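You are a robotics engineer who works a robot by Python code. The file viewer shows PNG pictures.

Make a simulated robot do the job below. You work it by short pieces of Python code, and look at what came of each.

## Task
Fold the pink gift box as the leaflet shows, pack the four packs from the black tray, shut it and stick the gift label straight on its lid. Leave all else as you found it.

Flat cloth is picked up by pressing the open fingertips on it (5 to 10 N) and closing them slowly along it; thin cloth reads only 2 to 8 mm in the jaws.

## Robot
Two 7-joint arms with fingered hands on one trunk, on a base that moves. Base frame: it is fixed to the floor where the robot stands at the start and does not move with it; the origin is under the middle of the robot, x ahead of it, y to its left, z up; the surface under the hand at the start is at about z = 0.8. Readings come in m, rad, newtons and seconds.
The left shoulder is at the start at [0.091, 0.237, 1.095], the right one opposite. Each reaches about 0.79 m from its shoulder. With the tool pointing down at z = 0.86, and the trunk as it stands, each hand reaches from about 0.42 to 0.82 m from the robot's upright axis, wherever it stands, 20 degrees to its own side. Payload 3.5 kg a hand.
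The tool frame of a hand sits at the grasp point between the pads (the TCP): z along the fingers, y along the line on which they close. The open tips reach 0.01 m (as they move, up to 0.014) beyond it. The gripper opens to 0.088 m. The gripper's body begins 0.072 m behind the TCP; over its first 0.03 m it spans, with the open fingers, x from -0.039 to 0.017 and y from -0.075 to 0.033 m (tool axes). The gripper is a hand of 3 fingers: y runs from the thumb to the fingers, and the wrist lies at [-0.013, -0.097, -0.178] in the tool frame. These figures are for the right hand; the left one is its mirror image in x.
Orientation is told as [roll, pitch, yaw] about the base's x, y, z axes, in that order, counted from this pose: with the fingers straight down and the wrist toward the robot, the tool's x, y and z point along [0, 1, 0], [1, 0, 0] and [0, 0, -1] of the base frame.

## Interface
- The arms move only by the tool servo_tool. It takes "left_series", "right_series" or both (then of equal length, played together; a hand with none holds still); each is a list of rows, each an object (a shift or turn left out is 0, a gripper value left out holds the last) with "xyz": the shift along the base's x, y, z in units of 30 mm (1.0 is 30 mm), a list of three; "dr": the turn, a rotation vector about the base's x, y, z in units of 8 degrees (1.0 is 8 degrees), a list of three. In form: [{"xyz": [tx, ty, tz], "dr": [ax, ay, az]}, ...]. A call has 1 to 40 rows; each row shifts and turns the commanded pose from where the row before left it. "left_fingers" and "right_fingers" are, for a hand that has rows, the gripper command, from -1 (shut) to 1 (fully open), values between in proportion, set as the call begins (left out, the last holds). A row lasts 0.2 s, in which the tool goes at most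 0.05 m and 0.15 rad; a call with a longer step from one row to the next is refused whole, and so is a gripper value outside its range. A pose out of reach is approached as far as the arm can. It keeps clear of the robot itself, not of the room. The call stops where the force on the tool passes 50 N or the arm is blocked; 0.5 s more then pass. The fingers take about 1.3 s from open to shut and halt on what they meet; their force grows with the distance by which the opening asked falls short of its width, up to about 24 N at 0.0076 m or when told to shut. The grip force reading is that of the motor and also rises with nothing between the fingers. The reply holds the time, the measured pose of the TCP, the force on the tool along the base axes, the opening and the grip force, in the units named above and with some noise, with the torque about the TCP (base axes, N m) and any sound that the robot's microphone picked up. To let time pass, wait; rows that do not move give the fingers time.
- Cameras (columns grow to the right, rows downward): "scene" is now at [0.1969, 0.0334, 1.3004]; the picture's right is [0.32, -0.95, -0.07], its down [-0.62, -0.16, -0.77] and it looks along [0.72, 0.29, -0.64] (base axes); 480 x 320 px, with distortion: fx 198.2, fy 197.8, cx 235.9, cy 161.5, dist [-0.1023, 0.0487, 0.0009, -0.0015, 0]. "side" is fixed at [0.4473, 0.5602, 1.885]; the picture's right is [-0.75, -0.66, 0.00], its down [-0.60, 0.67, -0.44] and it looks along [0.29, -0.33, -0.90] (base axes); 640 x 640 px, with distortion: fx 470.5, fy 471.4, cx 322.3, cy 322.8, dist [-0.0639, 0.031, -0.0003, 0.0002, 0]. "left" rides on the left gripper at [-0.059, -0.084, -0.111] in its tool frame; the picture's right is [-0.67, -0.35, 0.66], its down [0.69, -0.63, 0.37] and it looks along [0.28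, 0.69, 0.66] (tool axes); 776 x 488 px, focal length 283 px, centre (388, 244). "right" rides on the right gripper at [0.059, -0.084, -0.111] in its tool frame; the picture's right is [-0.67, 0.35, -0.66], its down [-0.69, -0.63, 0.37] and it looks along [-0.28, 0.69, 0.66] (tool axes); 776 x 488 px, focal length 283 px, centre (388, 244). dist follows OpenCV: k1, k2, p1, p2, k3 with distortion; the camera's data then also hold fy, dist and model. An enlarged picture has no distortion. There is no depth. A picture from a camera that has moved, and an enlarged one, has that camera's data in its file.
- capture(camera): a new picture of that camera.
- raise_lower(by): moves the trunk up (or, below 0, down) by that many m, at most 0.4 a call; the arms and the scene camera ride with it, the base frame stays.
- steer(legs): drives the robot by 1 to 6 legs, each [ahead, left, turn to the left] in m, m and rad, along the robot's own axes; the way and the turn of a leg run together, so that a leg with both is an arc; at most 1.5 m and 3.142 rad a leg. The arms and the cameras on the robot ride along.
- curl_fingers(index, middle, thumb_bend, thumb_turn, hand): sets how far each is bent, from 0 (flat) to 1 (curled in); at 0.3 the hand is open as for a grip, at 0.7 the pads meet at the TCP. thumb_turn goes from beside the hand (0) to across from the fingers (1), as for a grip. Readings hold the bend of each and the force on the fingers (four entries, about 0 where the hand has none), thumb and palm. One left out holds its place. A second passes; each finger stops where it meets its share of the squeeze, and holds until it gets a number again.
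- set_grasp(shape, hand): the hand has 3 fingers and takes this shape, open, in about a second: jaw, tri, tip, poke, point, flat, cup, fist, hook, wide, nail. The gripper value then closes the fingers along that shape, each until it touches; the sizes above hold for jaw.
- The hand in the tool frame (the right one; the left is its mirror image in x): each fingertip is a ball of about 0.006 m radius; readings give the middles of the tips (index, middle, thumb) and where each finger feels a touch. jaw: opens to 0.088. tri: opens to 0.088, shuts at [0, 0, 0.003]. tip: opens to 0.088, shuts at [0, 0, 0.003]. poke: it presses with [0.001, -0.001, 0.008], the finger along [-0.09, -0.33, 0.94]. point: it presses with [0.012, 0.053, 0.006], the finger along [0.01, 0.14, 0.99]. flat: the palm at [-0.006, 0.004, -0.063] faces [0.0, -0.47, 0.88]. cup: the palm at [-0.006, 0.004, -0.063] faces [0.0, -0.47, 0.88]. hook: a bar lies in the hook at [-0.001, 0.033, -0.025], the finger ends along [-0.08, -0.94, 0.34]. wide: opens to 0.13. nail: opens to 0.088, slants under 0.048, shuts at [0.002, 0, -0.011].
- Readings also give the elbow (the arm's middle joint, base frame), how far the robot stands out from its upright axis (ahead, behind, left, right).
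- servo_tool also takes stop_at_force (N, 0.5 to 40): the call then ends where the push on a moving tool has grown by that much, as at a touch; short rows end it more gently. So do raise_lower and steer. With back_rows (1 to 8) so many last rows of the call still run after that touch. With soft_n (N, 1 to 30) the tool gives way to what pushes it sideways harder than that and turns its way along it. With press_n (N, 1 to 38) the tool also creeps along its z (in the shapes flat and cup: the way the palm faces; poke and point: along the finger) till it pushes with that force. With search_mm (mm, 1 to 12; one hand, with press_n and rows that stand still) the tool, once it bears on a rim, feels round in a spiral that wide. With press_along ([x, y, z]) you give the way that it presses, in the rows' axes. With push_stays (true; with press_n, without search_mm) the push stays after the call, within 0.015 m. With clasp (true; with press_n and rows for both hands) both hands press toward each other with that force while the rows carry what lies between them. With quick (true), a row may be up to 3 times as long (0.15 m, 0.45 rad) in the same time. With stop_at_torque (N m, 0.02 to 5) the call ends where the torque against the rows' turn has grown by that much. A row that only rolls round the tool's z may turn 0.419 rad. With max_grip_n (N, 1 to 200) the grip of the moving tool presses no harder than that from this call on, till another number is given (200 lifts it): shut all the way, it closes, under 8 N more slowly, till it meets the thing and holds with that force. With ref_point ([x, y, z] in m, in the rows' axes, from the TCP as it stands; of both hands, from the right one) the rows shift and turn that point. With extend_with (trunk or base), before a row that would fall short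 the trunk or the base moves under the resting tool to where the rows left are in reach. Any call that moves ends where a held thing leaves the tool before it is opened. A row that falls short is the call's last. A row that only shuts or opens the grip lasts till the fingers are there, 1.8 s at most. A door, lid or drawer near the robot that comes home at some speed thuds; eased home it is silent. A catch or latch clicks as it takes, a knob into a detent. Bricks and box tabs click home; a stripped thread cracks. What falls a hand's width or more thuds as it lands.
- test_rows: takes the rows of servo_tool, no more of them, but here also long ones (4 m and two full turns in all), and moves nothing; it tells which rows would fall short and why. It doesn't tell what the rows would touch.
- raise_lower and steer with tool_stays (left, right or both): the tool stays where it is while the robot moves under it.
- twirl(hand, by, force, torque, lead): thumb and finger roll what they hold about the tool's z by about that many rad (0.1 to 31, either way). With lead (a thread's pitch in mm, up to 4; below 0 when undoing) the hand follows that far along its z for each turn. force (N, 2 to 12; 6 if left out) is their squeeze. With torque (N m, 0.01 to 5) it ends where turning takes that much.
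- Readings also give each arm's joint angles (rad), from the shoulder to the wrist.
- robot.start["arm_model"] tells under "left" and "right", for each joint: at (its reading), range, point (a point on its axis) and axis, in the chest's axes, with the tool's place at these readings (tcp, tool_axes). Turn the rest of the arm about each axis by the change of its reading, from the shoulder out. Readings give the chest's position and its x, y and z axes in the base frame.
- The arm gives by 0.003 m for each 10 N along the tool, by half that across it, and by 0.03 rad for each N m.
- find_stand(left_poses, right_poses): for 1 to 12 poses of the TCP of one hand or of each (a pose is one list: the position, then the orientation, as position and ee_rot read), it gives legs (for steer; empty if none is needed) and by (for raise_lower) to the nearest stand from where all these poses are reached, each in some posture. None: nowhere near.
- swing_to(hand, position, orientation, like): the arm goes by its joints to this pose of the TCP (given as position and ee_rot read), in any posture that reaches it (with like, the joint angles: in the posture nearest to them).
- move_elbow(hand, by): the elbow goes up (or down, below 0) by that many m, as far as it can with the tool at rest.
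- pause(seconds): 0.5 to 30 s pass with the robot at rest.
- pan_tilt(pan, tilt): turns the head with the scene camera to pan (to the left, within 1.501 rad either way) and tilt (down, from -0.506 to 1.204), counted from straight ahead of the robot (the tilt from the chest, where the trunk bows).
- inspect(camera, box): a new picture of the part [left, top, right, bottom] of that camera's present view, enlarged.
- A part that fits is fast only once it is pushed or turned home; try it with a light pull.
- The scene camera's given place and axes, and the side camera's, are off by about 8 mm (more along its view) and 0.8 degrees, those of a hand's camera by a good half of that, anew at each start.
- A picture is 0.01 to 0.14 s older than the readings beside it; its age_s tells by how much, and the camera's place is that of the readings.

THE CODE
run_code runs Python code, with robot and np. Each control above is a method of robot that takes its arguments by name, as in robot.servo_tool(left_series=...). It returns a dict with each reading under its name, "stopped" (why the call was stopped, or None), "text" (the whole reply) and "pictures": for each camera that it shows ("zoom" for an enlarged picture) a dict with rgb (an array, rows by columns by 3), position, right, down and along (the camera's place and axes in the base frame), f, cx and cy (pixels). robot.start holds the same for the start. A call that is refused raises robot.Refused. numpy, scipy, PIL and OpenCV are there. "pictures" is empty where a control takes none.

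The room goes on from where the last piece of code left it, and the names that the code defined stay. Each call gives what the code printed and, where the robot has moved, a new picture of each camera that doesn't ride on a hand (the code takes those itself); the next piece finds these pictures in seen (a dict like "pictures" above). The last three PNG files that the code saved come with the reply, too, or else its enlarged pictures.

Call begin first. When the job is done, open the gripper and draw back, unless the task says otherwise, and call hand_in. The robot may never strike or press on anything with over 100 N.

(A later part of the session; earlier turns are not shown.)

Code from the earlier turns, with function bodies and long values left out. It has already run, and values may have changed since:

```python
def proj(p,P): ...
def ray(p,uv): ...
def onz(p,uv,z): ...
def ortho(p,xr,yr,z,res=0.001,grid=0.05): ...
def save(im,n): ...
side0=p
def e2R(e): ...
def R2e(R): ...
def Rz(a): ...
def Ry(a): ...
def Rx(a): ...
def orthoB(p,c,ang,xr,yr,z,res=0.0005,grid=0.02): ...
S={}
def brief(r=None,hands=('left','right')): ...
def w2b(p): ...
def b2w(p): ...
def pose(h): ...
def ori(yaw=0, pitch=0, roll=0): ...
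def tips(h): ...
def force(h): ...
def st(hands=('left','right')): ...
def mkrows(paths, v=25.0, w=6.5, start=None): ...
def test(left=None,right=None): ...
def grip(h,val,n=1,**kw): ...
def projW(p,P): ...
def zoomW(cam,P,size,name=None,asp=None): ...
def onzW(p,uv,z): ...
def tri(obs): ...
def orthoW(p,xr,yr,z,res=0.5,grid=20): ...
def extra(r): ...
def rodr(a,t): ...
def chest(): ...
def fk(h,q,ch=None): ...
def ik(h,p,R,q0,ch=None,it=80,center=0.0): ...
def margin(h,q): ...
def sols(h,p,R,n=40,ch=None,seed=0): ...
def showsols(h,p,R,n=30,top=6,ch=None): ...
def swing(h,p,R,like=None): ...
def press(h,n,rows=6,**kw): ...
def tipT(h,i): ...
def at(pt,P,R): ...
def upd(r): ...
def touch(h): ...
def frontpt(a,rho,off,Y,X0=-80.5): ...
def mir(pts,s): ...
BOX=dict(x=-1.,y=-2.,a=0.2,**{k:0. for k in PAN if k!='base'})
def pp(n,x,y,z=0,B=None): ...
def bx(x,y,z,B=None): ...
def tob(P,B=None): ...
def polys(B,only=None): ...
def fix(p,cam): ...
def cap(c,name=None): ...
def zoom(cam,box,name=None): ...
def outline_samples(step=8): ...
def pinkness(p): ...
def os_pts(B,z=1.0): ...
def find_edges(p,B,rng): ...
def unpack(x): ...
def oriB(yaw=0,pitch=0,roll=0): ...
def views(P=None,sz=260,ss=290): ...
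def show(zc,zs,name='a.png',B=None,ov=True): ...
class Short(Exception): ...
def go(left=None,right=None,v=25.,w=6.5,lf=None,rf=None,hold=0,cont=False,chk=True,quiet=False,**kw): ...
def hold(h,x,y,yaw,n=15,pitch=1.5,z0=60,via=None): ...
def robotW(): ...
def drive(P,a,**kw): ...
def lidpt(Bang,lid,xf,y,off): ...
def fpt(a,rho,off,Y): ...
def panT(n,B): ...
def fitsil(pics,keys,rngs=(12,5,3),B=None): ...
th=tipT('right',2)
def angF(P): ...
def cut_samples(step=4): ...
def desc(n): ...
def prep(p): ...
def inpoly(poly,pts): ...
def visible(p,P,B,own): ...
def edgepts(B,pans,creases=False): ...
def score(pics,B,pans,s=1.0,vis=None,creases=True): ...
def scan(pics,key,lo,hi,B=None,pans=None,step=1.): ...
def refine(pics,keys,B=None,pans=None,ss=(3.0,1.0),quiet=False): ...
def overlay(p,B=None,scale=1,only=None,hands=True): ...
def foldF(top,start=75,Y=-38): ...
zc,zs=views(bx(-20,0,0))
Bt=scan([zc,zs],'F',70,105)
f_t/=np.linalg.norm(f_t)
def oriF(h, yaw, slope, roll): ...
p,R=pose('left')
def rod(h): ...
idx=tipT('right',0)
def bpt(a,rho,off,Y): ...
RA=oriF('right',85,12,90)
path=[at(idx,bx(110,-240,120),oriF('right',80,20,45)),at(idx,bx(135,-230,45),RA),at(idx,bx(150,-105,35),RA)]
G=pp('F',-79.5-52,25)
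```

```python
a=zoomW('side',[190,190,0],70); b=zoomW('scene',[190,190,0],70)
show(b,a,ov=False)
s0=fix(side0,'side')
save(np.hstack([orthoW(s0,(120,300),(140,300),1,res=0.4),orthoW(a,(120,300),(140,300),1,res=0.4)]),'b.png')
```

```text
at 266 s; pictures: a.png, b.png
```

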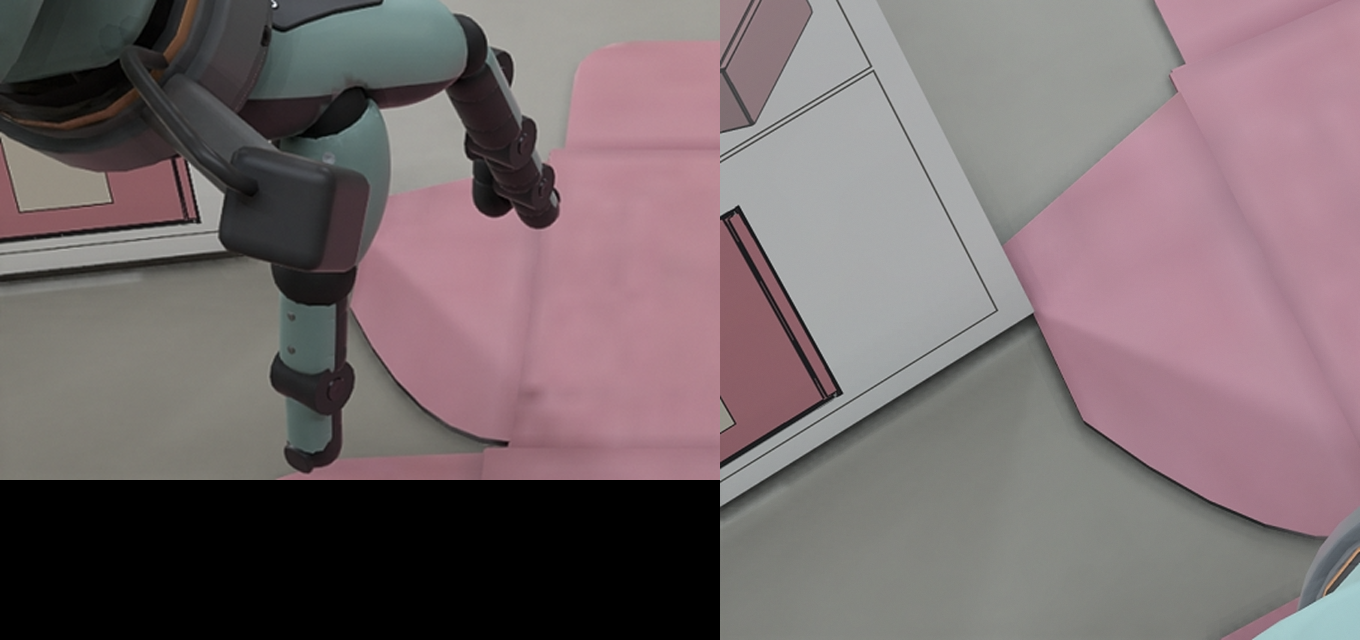

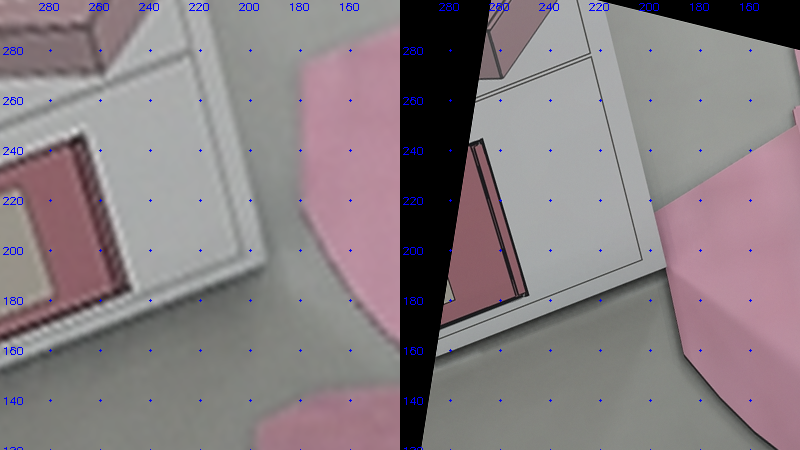

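```python
G=pp('F',-79.5-50,-24); Rg=oriB(0,-3)
dx=Rz(BOX['a'])@np.array([1.,0,0]); dy=Rz(BOX['a'])@np.array([0,1.,0])
r=test(left=[(G+[0,0,60],Rg),(G,Rg),(G-35*dx,Rg),(G+30*dx+[0,0,190],oriB(0,-25))])
go(left=[(G+[0,0,60],Rg),(G,Rg)],lf=-0.2,v=20); st('left')
grip('left',-1,max_grip_n=15); st('left'); print(touch('left'))
p,R=pose('left'); go(left=(p-35*dx,R),v=6)
BOX.update(x=BOX['x']-35*dx[0],y=BOX['y']-35*dx[1])
zc,zs=views(); BOX.update(fitsil([zc,zs],['x','y','a'])); BOX.update(refine([zc,zs],['x','y','a','F'])); show(zc,zs)
```

```text
every row is in reach
left fingertips at the last pose, as now bent (base frame): [[0.568, 0.219, 1.019], [0.573, 0.232, 1.018], [0.486, 0.257, 1.062]]
t 269.3 stopped: None
  left jaw p [-89.4 -68.6  52.8] rpy [ 0.   2.9 12.1] F [-1.1  0.4  0.3] w 0.0358 ff [0.0, 0.0, 0.0, 0.1, 0.1, 0.0]
     tips [[-64.4, -68.1, 48.9], [-67.3, -54.9, 47.6], [-112.2, -72.6, 51.9]]
t 271.0 stopped: None
  left jaw p [-89.4 -68.7  52.9] rpy [ 0.   2.9 12.1] F [ 0.1 -0.4  0.8] w 0.0 ff [5.0, 1.9, 0.0, 0.1, 6.9, 0.0]
     tips [[-85.9, -72.7, 50.0], [-87.1, -59.2, 49.8], [-97.4, -70.0, 50.6]]
[[-89.5, -73.8, 50.4], [-92.5, -60.2, 49.9], [-93.3, -70.0, 50.6]]
fit {'x': -51.9, 'y': -43.8, 'a': 9.7} [101, 116] res 0.26
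refine {'x': -52.2, 'y': -43.3, 'a': 9.7, 'F': 92.7} score 49.7
at 273 s; pictures: scene, side, a.png
```

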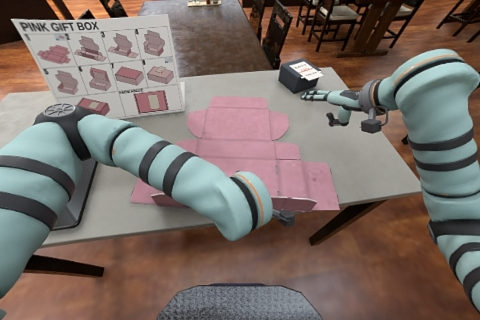

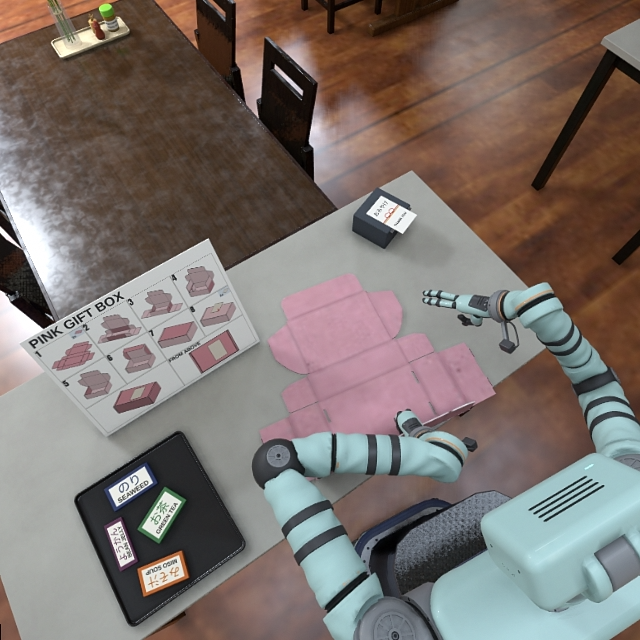

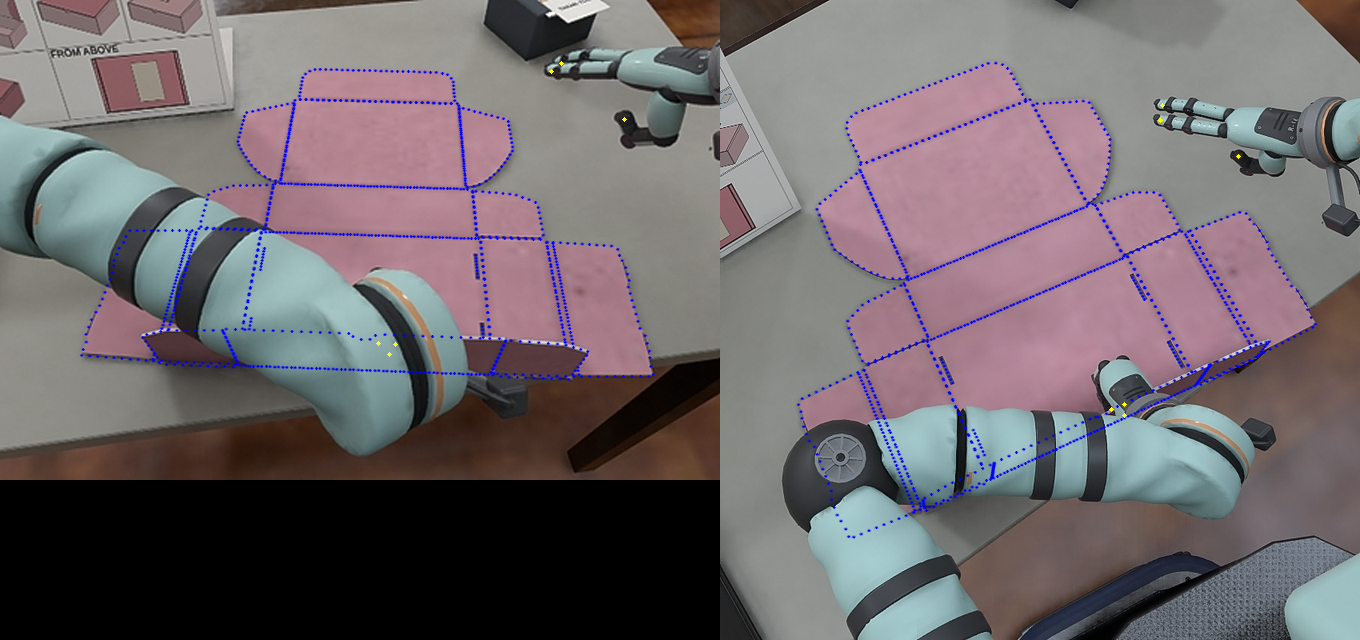

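```python
G0,RG0=pose('left'); g=tob(G0); Bflat=dict(BOX)
def liftpose(phi):
    d=Ry(phi)@(g-np.array([374,g[1],1.]))+np.array([374,g[1],1.])
    Ra=Rz(Bflat['a']); return bx(*d,B=Bflat),Ra@Ry(phi*1.15)@Ra.T@RG0
go(left=[liftpose(a) for a in (5,10,15,21)],v=12); st('left')
RA=oriF('right',85,12,90)
go(right=[at(idx,bx(120,-260,120),oriF('right',80,20,45)),at(idx,bx(160,-240,40),RA)]); st('right')
zc,zs=views(); show(zc,zs,ov=False); cap('right','b.png')
```

```text
t 276.4 stopped: None
  left jaw p [-75.3 -68.2 210.6] rpy [ 1.  27.2 12.2] F [ 0.2  0.5 -0.6] w 0.0 ff [10.3, 4.9, 0.0, 0.0, 14.7, 0.0]
     tips [[-73.6, -74.1, 206.6], [-75.9, -60.1, 207.1], [-83.0, -70.9, 212.9]]
t 280.4 stopped: None
  right fingers p [  78.7 -303.    39.6] rpy [81.7  8.9 51.3] F [ 0.9  0.3 -0.6] w 0.07 ff [0.1, 0.0, 0.1, 0.1, 0.0, 0.1]
     tips [[146.1, -250.0, 39.5], [147.6, -246.9, 19.8], [104.3, -322.6, 50.8]]
at 280 s; pictures: scene, side, a.png, b.png
```

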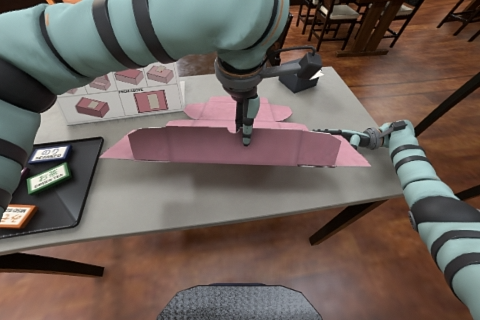

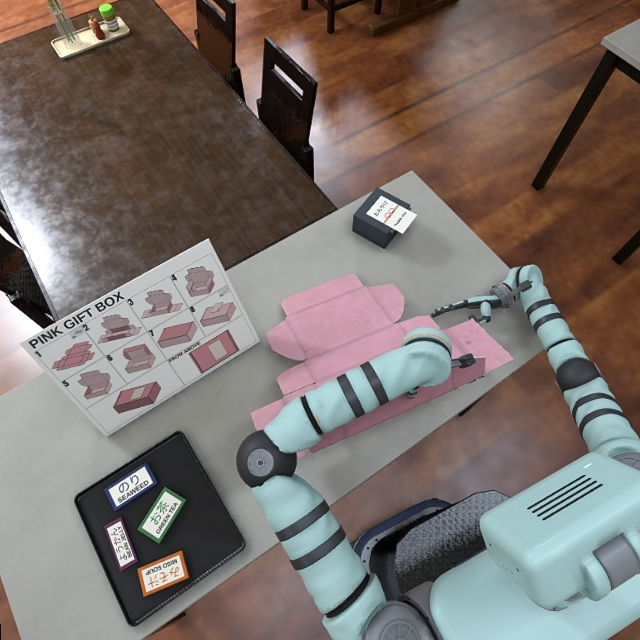

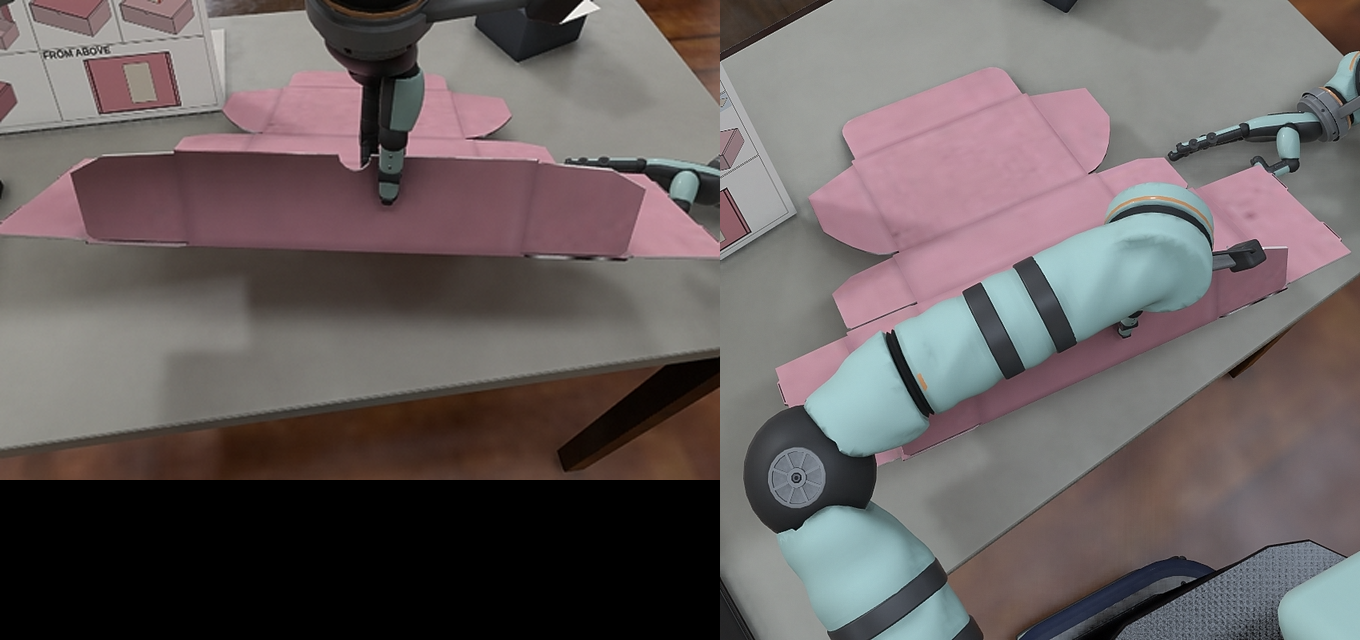

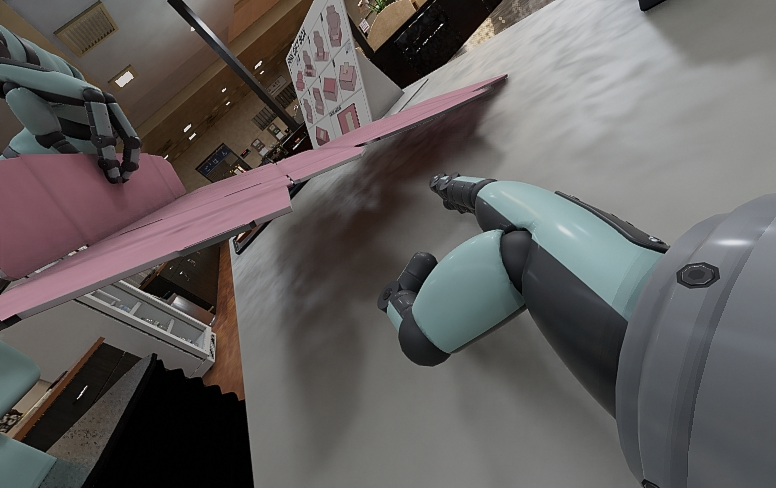

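```python
RA=oriF('right',84,11,90)
go(right=[at(idx,bx(212,-215,32),RA),at(idx,bx(212,-133,31),RA)],v=12); st('right'); print(touch('right'))
go(left=[liftpose(a) for a in (15,10)],v=10)
p1=liftpose(5); go(left=[(p1[0],liftpose(4)[1]),(G0+dx*6+[0,0,1],Rz(BOX['a'])@Ry(-5)@Rz(-BOX['a'])@RG0)],v=8); st(); print(touch('right'))
zc,zs=views(); show(zc,zs,ov=False); cap('right','b.png')
```

```text
Traceback (most recent call last):
  File "code53", line 3, in <module>
    go(right=[at(idx,bx(212,-215,32),RA),at(idx,bx(212,-133,31),RA)],v=12); st('right'); print(touch('right'))
    ~~^^^^^^^^^^^^^^^^^^^^^^^^^^^^^^^^^^^^^^^^^^^^^^^^^^^^^^^^^^^^^^^^^^^^
  File "code29", line 11, in go
    if 'fall short' in t: raise Short(t.split('fingertips')[0])
                          ^^^^^^^^^^^^^^^^^^^^^^^^^^^^^^^^^^^^^
Short: right hand would fall short: row 1, 2 (row 1: the arm is stretched; short by 0.033 m and 0.017 rad; another posture of the arm reaches the last pose; with extend_with the robot looks for a place from which the rows are in reach)
right
at 280 s; pictures: scene, side
```

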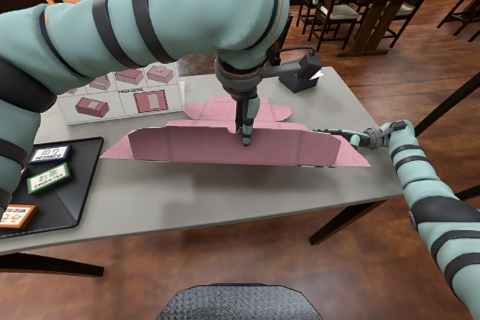

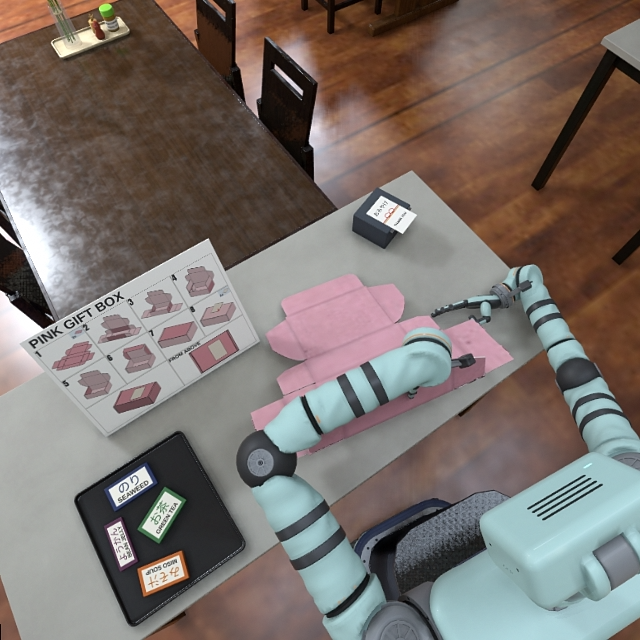

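```python
RA=oriF('right',80,11,90)
go(right=[at(idx,bx(185,-190,32),RA),at(idx,bx(208,-137,31),RA)],v=12); st('right'); print(touch('right'),S['right_joint angles'])
go(left=[liftpose(a) for a in (15,10)],v=10)
p1=liftpose(5); go(left=[(p1[0],liftpose(4)[1]),(G0+dx*6+[0,0,1],Rz(BOX['a'])@Ry(-5)@Rz(-BOX['a'])@RG0)],v=8); st(); print(touch('right'))
zc,zs=views(); show(zc,zs,ov=False); cap('right','b.png')
```

```text
t 283.0 stopped: None
  right fingers p [ 104.5 -187.2   31.5] rpy [82.3  7.9 46.4] F [-0.3  0.5  0.4] w 0.0701 ff [0.0, 0.1, 0.0, 0.0, 0.0, 0.1]
     tips [[176.2, -140.3, 32.6], [178.1, -136.9, 13.0], [127.8, -209.9, 41.2]]
None [0.955, 0.445, 0.024, 0.693, 2.416, -1.986, 0.578]
t 287.8 stopped: None
  left jaw p [-116.   -74.2   52.1] rpy [-0.1 -2.2 12.2] F [0.4 0.1 1.3] w 0.0 ff [9.6, 5.3, 0.0, 0.0, 14.8, 0.0]
     tips [[-112.5, -79.4, 49.3], [-115.0, -64.6, 49.5], [-124.0, -77.8, 49.5]]
  right fingers p [ 104.5 -187.6   31.4] rpy [82.4  7.9 46.3] F [-0.   0.6 -1. ] w 0.0704 ff [0.4, 0.0, 0.1, 0.1, 0.5, 0.0]
     tips [[176.5, -141.7, 32.3], [178.1, -137.4, 12.8], [127.8, -210.4, 41.0]]
[None, None, [108.2, -209.9, 44.0]]
at 288 s; pictures: scene, side, a.png, b.png
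```

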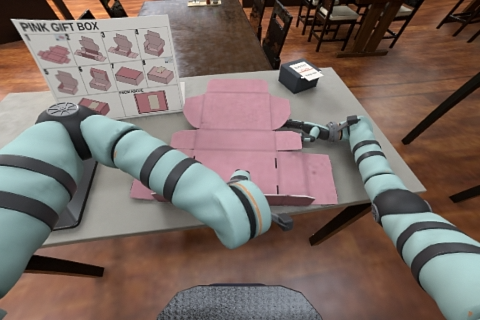

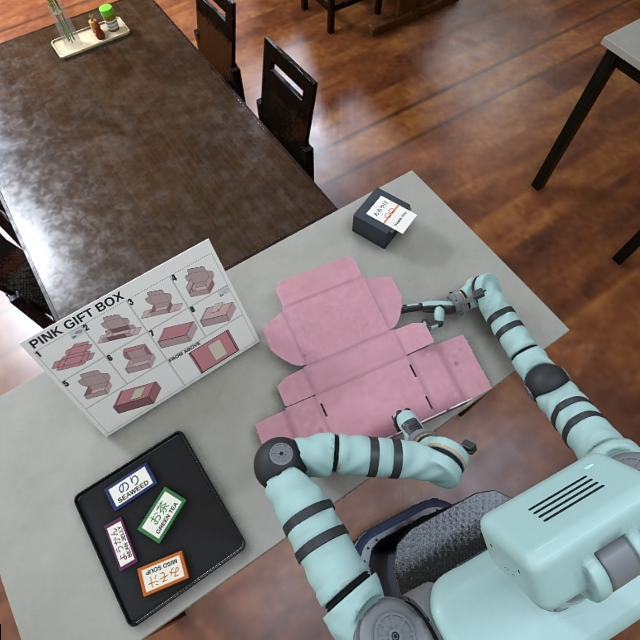

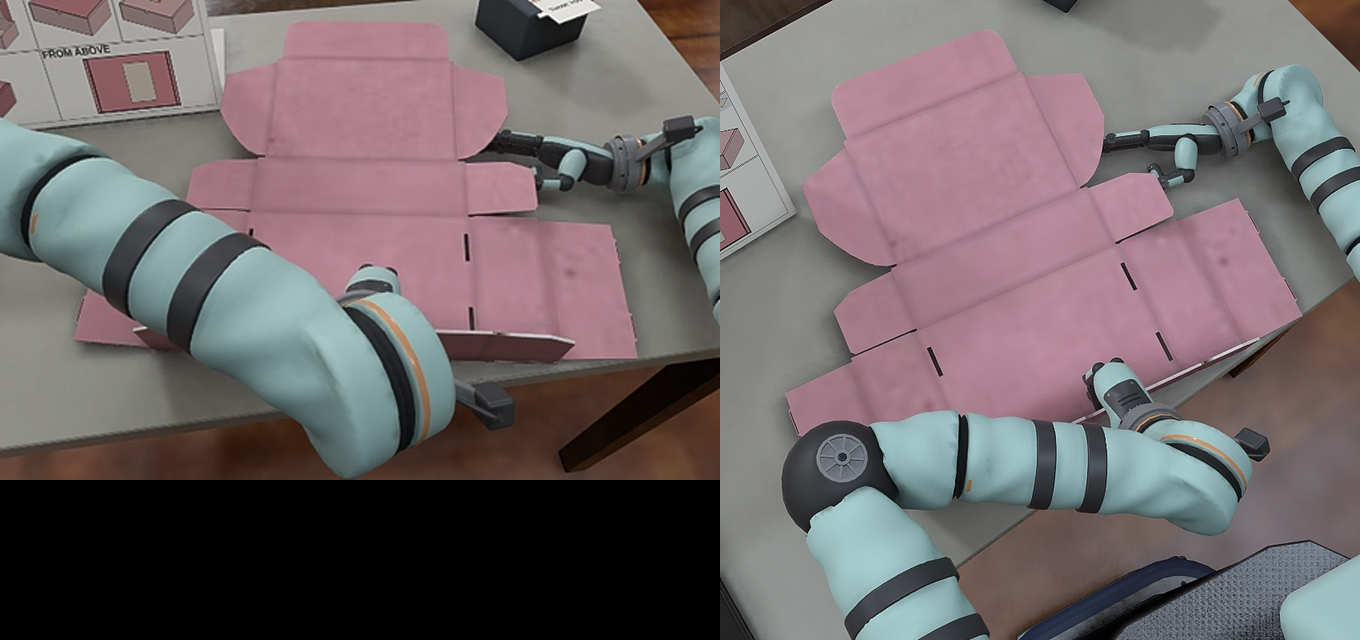

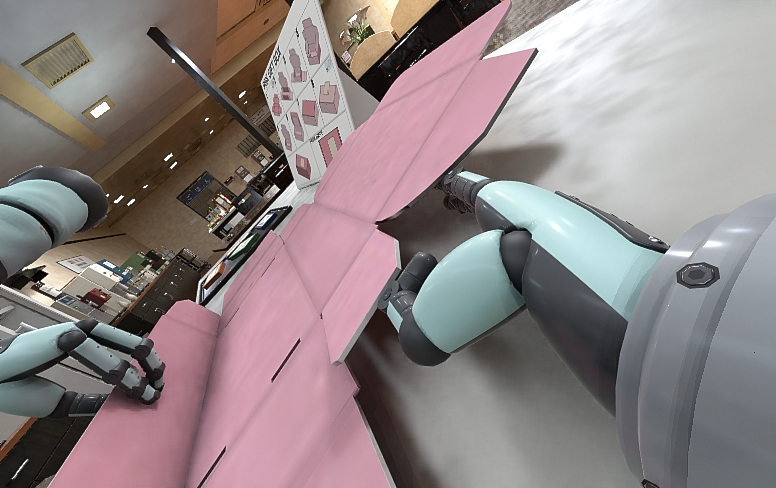

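```python
go(right=at(idx,bx(220,-146,31),oriF('right',82,11,90)),v=5); st('right'); print(touch('right'))
grip('left',-0.1,max_grip_n=200)
p,R=pose('left'); go(left=[(p+[0,0,60],R),(bx(-20,120,150),oriB(-45))],lf=1)
zc,zs=views(); Bt=fitsil([zc,zs],['x','y','a','tf','B','lid'],B=dict(BOX,tf=7,x=BOX['x']+3)); Bt=refine([zc,zs],['x','y','a','tf','B','lid','F'],Bt); show(zc,zs,B=Bt)
```

```text
Traceback (most recent call last):
  File "code55", line 2, in <module>
    go(right=at(idx,bx(220,-146,31),oriF('right',82,11,90)),v=5); st('right'); print(touch('right'))
    ~~^^^^^^^^^^^^^^^^^^^^^^^^^^^^^^^^^^^^^^^^^^^^^^^^^^^^^^^^^^
  File "code29", line 11, in go
    if 'fall short' in t: raise Short(t.split('fingertips')[0])
                          ^^^^^^^^^^^^^^^^^^^^^^^^^^^^^^^^^^^^^
Short: right hand would fall short: row 1 (row 1: the arm is stretched; short by 0.005 m and 0.0 rad; the last pose is in reach with the trunk moved by -0.1 m; with extend_with the robot looks for a place from which the rows are in reach)
right
at 288 s; pictures: scene, side
```

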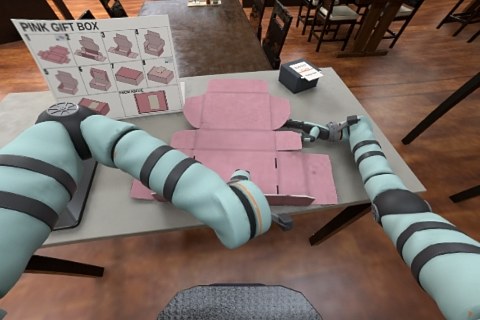

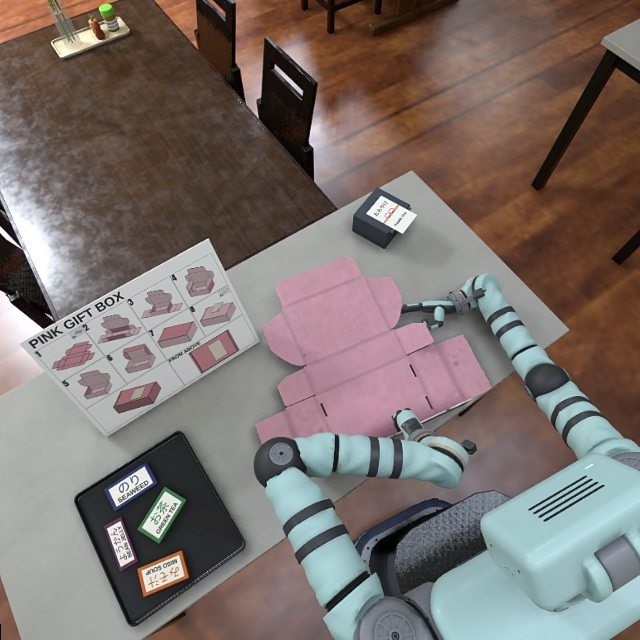

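```python
p,R=pose('left')
go(right=at(idx,bx(205,-149,31),oriF('right',80,11,90)),left=(p-12*dx+dy*3,R),v=5); st('right'); print(touch('right'))
grip('left',-0.1,max_grip_n=200)
p,R=pose('left'); go(left=[(p+[0,0,60],R),(bx(-20,120,150),oriB(-45))],lf=1)
zc,zs=views(); Bt=fitsil([zc,zs],['x','y','a','tf','B','lid'],B=dict(BOX,tf=7,x=BOX['x']-8)); Bt=refine([zc,zs],['x','y','a','tf','B','lid','F'],Bt); show(zc,zs,B=Bt)
```

```text
t 288.9 stopped: None
  right fingers p [ 107.9 -201.1   29.6] rpy [82.5  8.  45.9] F [ 0.1  0.3 -1.1] w 0.0696 ff [0.4, 0.1, 0.0, 0.0, 0.1, 0.0]
     tips [[180.0, -155.9, 31.0], [181.9, -151.4, 10.9], [131.0, -224.0, 39.2]]
[[178.7, -176.5, 41.1], None, None]
fit {'x': -55.6, 'y': -43.2, 'a': 10.1, 'tf': 8.8, 'B': -7.4, 'lid': 0.7} [53, 102] res 0.55
refine {'x': -56.3, 'y': -37.1, 'a': 9.6, 'tf': 8.0, 'B': -1.8, 'lid': -4.0, 'F': 98.9} score 48.2
at 295 s; pictures: scene, side, a.png
```

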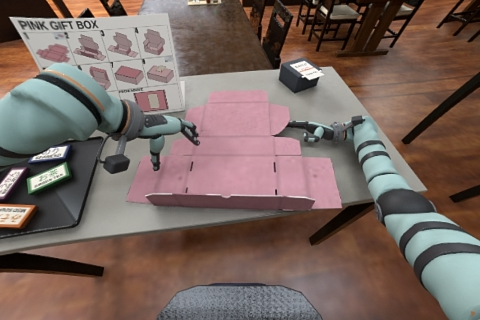

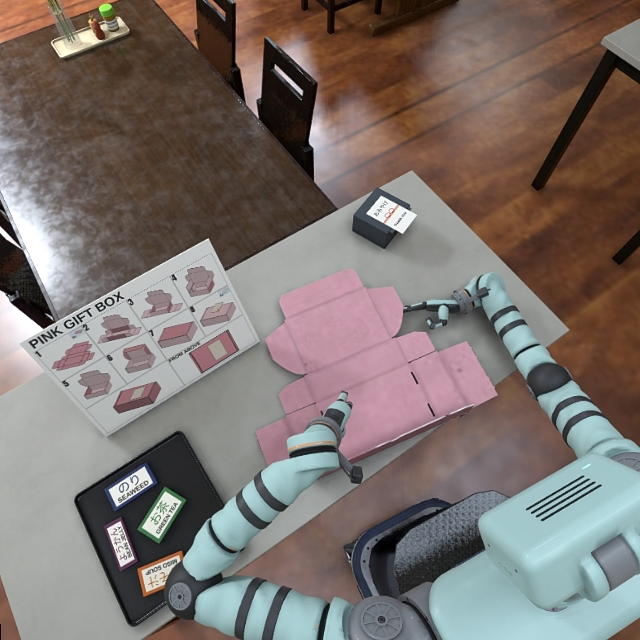

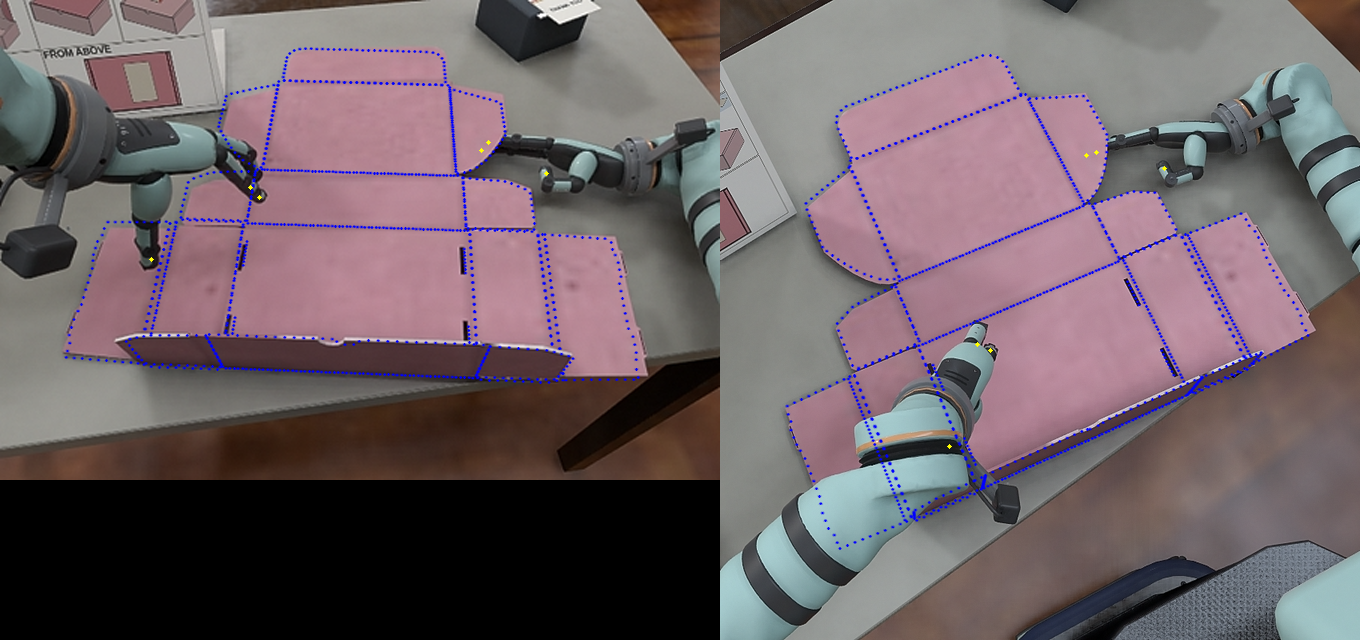

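```python
BOX.update(x=-57,y=-40,a=9.8)
go(right=at(idx,bx(210,-145,33),oriF('right',80,11,90)),v=5)
R=oriB(-45,1.5)
go(left=[(bx(0,25,110),R),(bx(0,25,45),R)]); go(left=(bx(0,25,15),R),v=6)
press('left',22,10,push_stays=True); st(); print(touch('right'))
zc,zs=views(); Bt=fitsil([zc,zs],['x','y','a','B','lid','WR'],B=dict(BOX,B=12,WR=5)); Bt=refine([zc,zs],['x','y','a','B','lid','F','WR'],Bt); show(zc,zs,B=Bt)
```

```text
t 305.7 stopped: None
  left jaw p [-61.2 -15.6  10.4] rpy [  0.3  -2.1 -35.4] F [-5.2  3.  23.2] w 0.0799 ff [0.0, 13.2, 0.0, 0.0, 9.2, 0.0]
     tips [[-24.4, -47.6, 8.8], [-15.5, -36.6, 9.6], [-101.3, 13.1, 7.4]]
  right fingers p [ 104.4 -194.7   32.7] rpy [82.2  8.5 46.3] F [-0.3  0.3 -1.4] w 0.0743 ff [1.5, 0.0, 0.1, 0.1, 0.0, 0.1]
     tips [[184.6, -148.6, 41.3], [178.0, -144.7, 13.3], [127.7, -217.3, 42.5]]
[[183.5, -148.3, 47.0], None, None]
fit {'x': -63.7, 'y': -23.5, 'a': 10.4, 'B': 11.6, 'lid': 0.9, 'WR': 8.9} [96, 113] res 0.36
refine {'x': -63.4, 'y': -22.8, 'a': 10.4, 'B': 11.2, 'lid': 0.7, 'F': 92.2, 'WR': 8.9} score 53.7
at 306 s; pictures: scene, side, a.png
```

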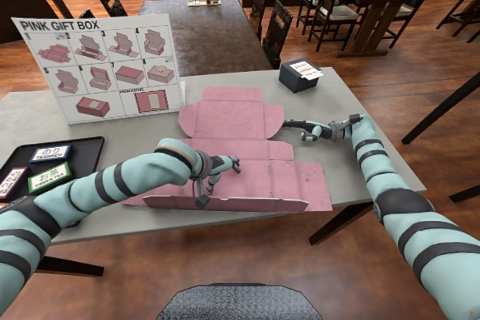

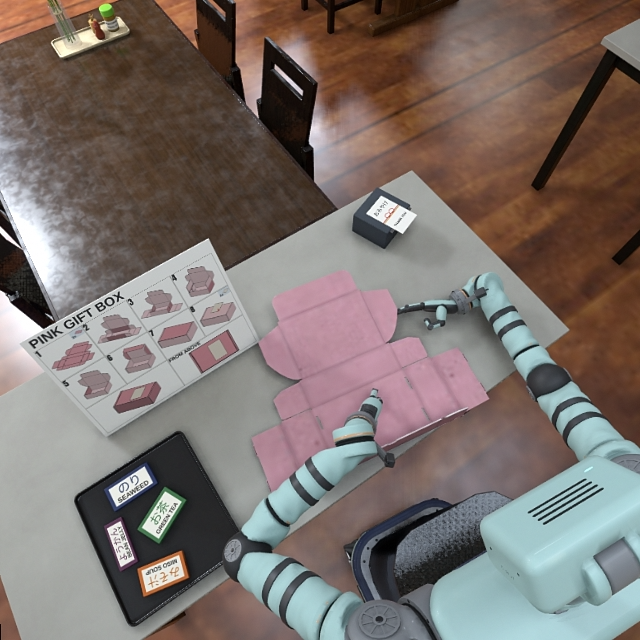

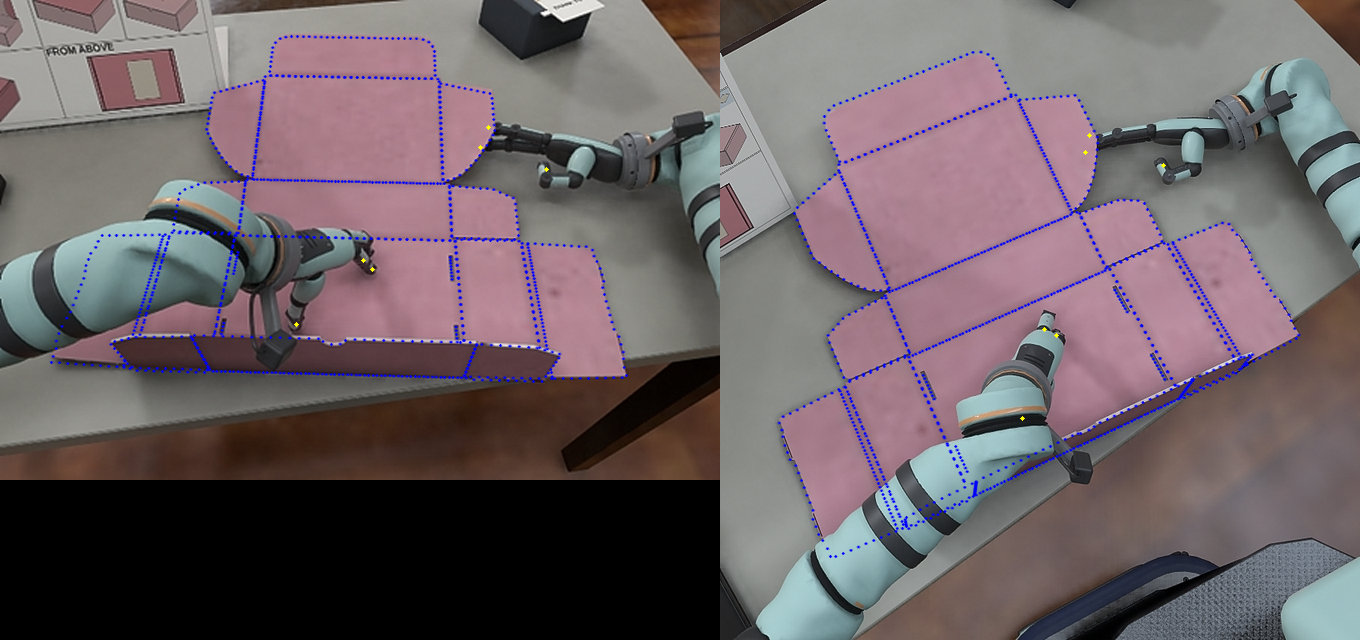

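```python
BOX.update(Bt)
idx=np.array([10,79.6,-20.6])
def arcB(phi,rho,Y,off=8): return pp('B',79.5+rho,Y,-off,dict(BOX,B=phi))
go(right=at(idx,[*bx(218,-150,0)[:2],33],oriF('right',80,11,90)),v=5); print(touch('right'),S['right_finger forces'])
for seg in [(20,30,40),(50,60,70),(80,90,100,105)]:
    go(right=[at(idx,arcB(a,140,np.interp(a,[20,50],[-148,-135])),oriF('right',np.interp(a,[20,70],[80,90]),11,90)) for a in seg],v=10,w=3)
    print(seg[-1],[None if t is None else tob(t).round(0) for t in (touch('right') or [])],S['right_finger forces'],force('right').round(1),S['left_finger forces'])
zc,zs=views(bx(30,0,80),300,330); show(zc,zs,ov=False)
```

```text
[[176.4, -149.5, 42.3], None, None] [1.4, 0.1, 0.0, 0.0, 0.0, 0.0]
40 [array([ 198., -139.,   91.]), None, None] [2.7, 0.0, 0.0, 0.1, 0.0, 0.1] [-1.4 -1.4 -2.8] [0.1, 11.3, 0.1, 0.1, 9.5, 0.1]
70 [array([ 134., -136.,  134.]), None, None] [1.7, 0.0, 0.0, 0.1, 0.0, 0.0] [ 1.5  0.6 -0.7] [0.1, 13.0, 0.0, 0.1, 9.1, 0.0]
105 [array([  51., -130.,  143.]), array([  54., -141.,  120.]), None] [0.6, 0.9, 0.1, 0.0, 0.1, 0.0] [1.6 0.6 1.2] [0.0, 11.9, 0.0, 0.0, 9.0, 0.0]
at 318 s; pictures: scene, side, a.png
```

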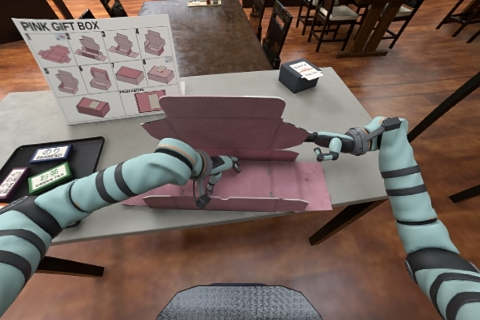

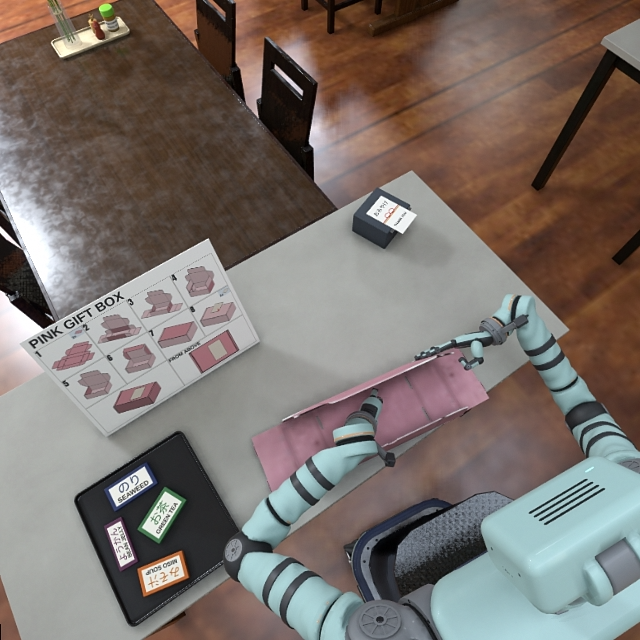

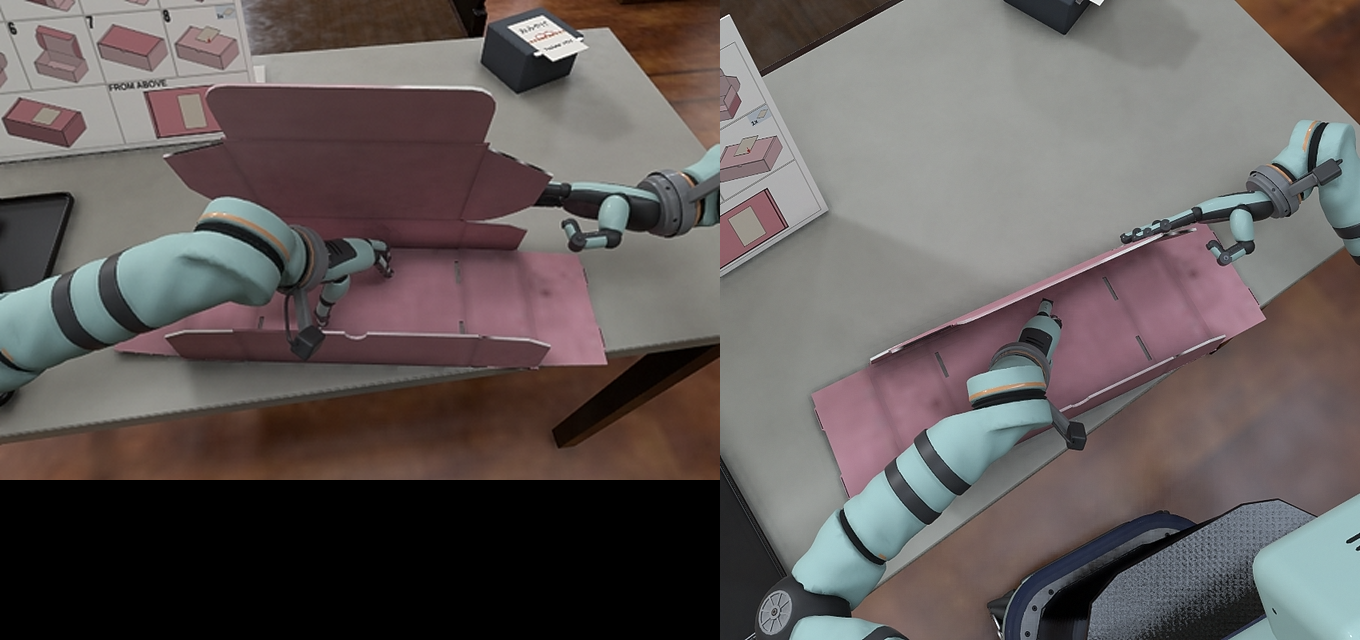

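```python
def scan2(pics,k1,r1,k2,r2,B=None,pans=None,s=1.0):
    B=dict(B or BOX); pans=pans or desc(k1); best=[]
    for a in r1:
        for b in r2: best.append((score(pics,dict(B,**{k1:a,k2:b}),pans,s),a,b))
    best.sort(reverse=True); print('scan2',k1,k2,[(round(float(x[0]),2),float(x[1]),float(x[2])) for x in best[:4]]); B[k1],B[k2]=map(float,best[0][1:]); return B
Bt=scan2([zc,zs],'B',np.arange(90,110,2),'lid',np.arange(-4,16,2)); Bt=refine([zc,zs],['x','y','a','B','lid','T','WR','F'],Bt); BL=Bt
go(right=[at(idx,arcB(a,140,-135),oriF('right',90,11,90)) for a in (95,85,75,62)],v=12,w=3); print(S['right_finger forces'])
zc,zs=views(bx(30,0,80),300,330)
Bt=scan2([zc,zs],'B',np.arange(56,84,2),'lid',np.arange(-6,10,2),B=dict(Bt,WR=0)); BOX.update(refine([zc,zs],['x','y','a','B','lid','T','WR','F'],Bt)); show(zc,zs)
```

```text
scan2 B lid [(0.74, 102.0, 2.0), (0.69, 98.0, 8.0), (0.68, 100.0, 4.0), (0.63, 100.0, 6.0)]
refine {'x': -62.7, 'y': -22.6, 'a': 10.4, 'B': 102.5, 'lid': 1.1, 'T': 1.6, 'WR': 4.9, 'F': 91.8} score 57.9
[0.1, 0.0, 0.0, 0.1, 0.0, 0.2]
scan2 B lid [(0.5, 68.0, 0.0), (0.49, 70.0, -2.0), (0.47, 72.0, -6.0), (0.45, 66.0, 2.0)]
refine {'x': -62.8, 'y': -22.8, 'a': 10.5, 'B': 68.5, 'lid': -0.6, 'T': 1.3, 'WR': 4.6, 'F': 91.9} score 51.5
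at 323 s; pictures: scene, side, a.png
```

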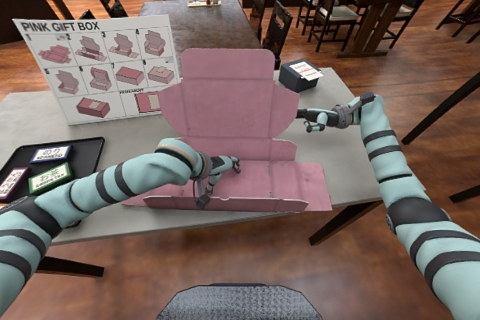

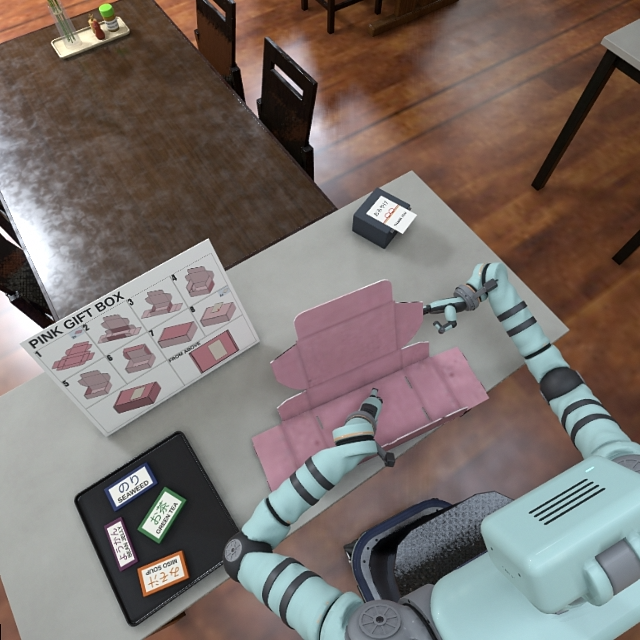

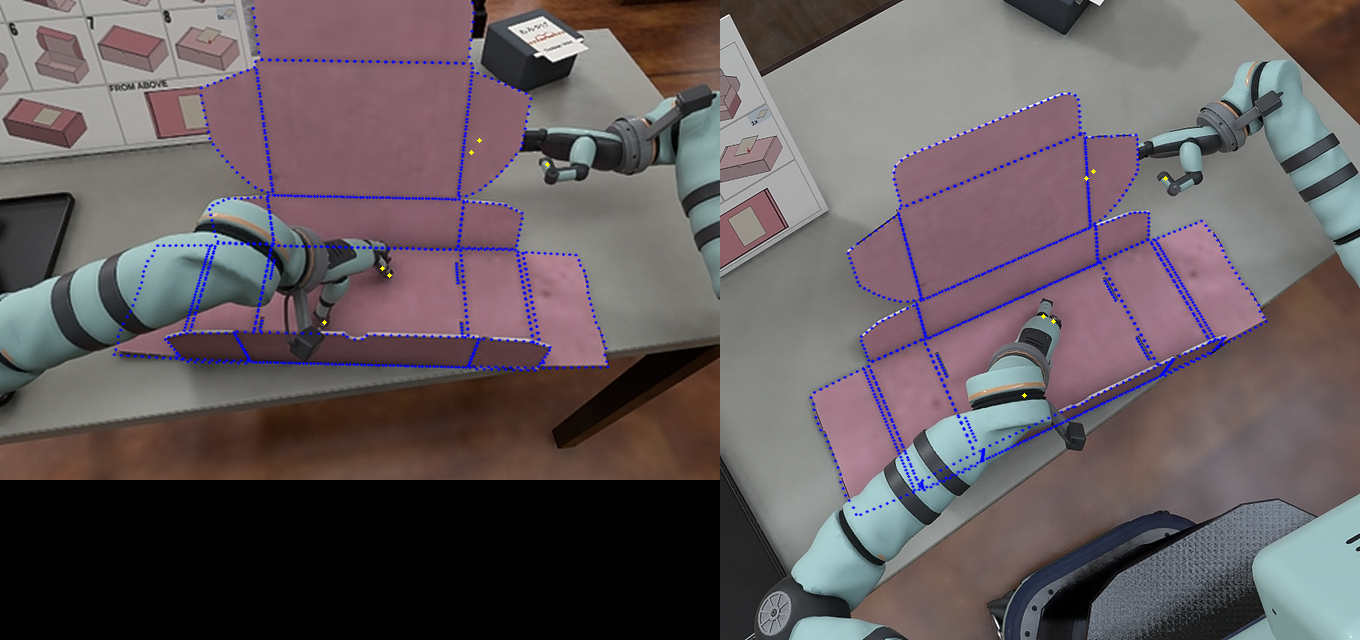

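```python
p,R=pose('left')
hold('left',-30,198,-85,n=22,z0=70,via=[(p+[0,0,95],R),(bx(-25,170,115),oriB(-70))])
def foldB(top,start=70):
    angs=list(np.arange(start,top,10))+[top]
    go(right=[at(idx,arcB(a,140,-133),oriF('right',90,11,np.interp(a,[95,130],[90,60]))) for a in angs],v=10,w=3,hold=3)
    print(top,[None if t is None else tob(t).round(0) for t in (touch('right') or [])],S['right_finger forces'],S['left_finger forces'])
    zc,zs=views(bx(30,0,80),300,330)
    go(right=[at(idx,arcB(a,140,-133),oriF('right',90,11,np.interp(a,[95,130],[90,60]))) for a in (110,95,85,76)],v=12,w=4)
    return zc,zs
zc0,zs0=foldB(127)
Bt=scan([zc0,zs0],'B',110,135); Bt=refine([zc0,zs0],['x','y','a','B','lid'],Bt); show(zc0,zs0,'b.png',B=Bt)
zc,zs=views(bx(30,0,80),300,330)
Bt=scan([zc,zs],'B',70,105,B=Bt); BOX.update(refine([zc,zs],['x','y','a','B','lid','T','WR','F'],Bt)); show(zc,zs)
```

```text
t 331.7 stopped: None
  left jaw p [-128.9  166.3   11.1] rpy [ -0.1  -2.4 -74.2] F [-3.5  6.4 22.1] w 0.0864 ff [0.0, 16.4, 0.0, 0.0, 5.3, 0.1]
     tips [[-120.3, 118.3, 9.7], [-106.2, 122.2, 8.3], [-142.1, 215.1, 8.6]]
127 [None, array([  10., -127.,  101.]), None] [0.1, 1.5, 0.1, 0.1, 0.1, 0.0] [0.1, 16.3, 0.1, 0.0, 6.9, 0.0]
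scan B [(124.0, 0.65), (133.0, 0.29), (112.0, 0.29)]
refine {'x': -62.7, 'y': -24.0, 'a': 10.1, 'B': 119.4, 'lid': 6.3} score 64.7
scan B [(82.0, 0.5), (101.0, 0.32), (96.0, 0.24)]
refine {'x': -63.7, 'y': -24.0, 'a': 10.2, 'B': 85.4, 'lid': 1.5, 'T': -0.2, 'WR': 6.6, 'F': 92.0} score 63.4
at 343 s; pictures: scene, side, b.png, a.png
```

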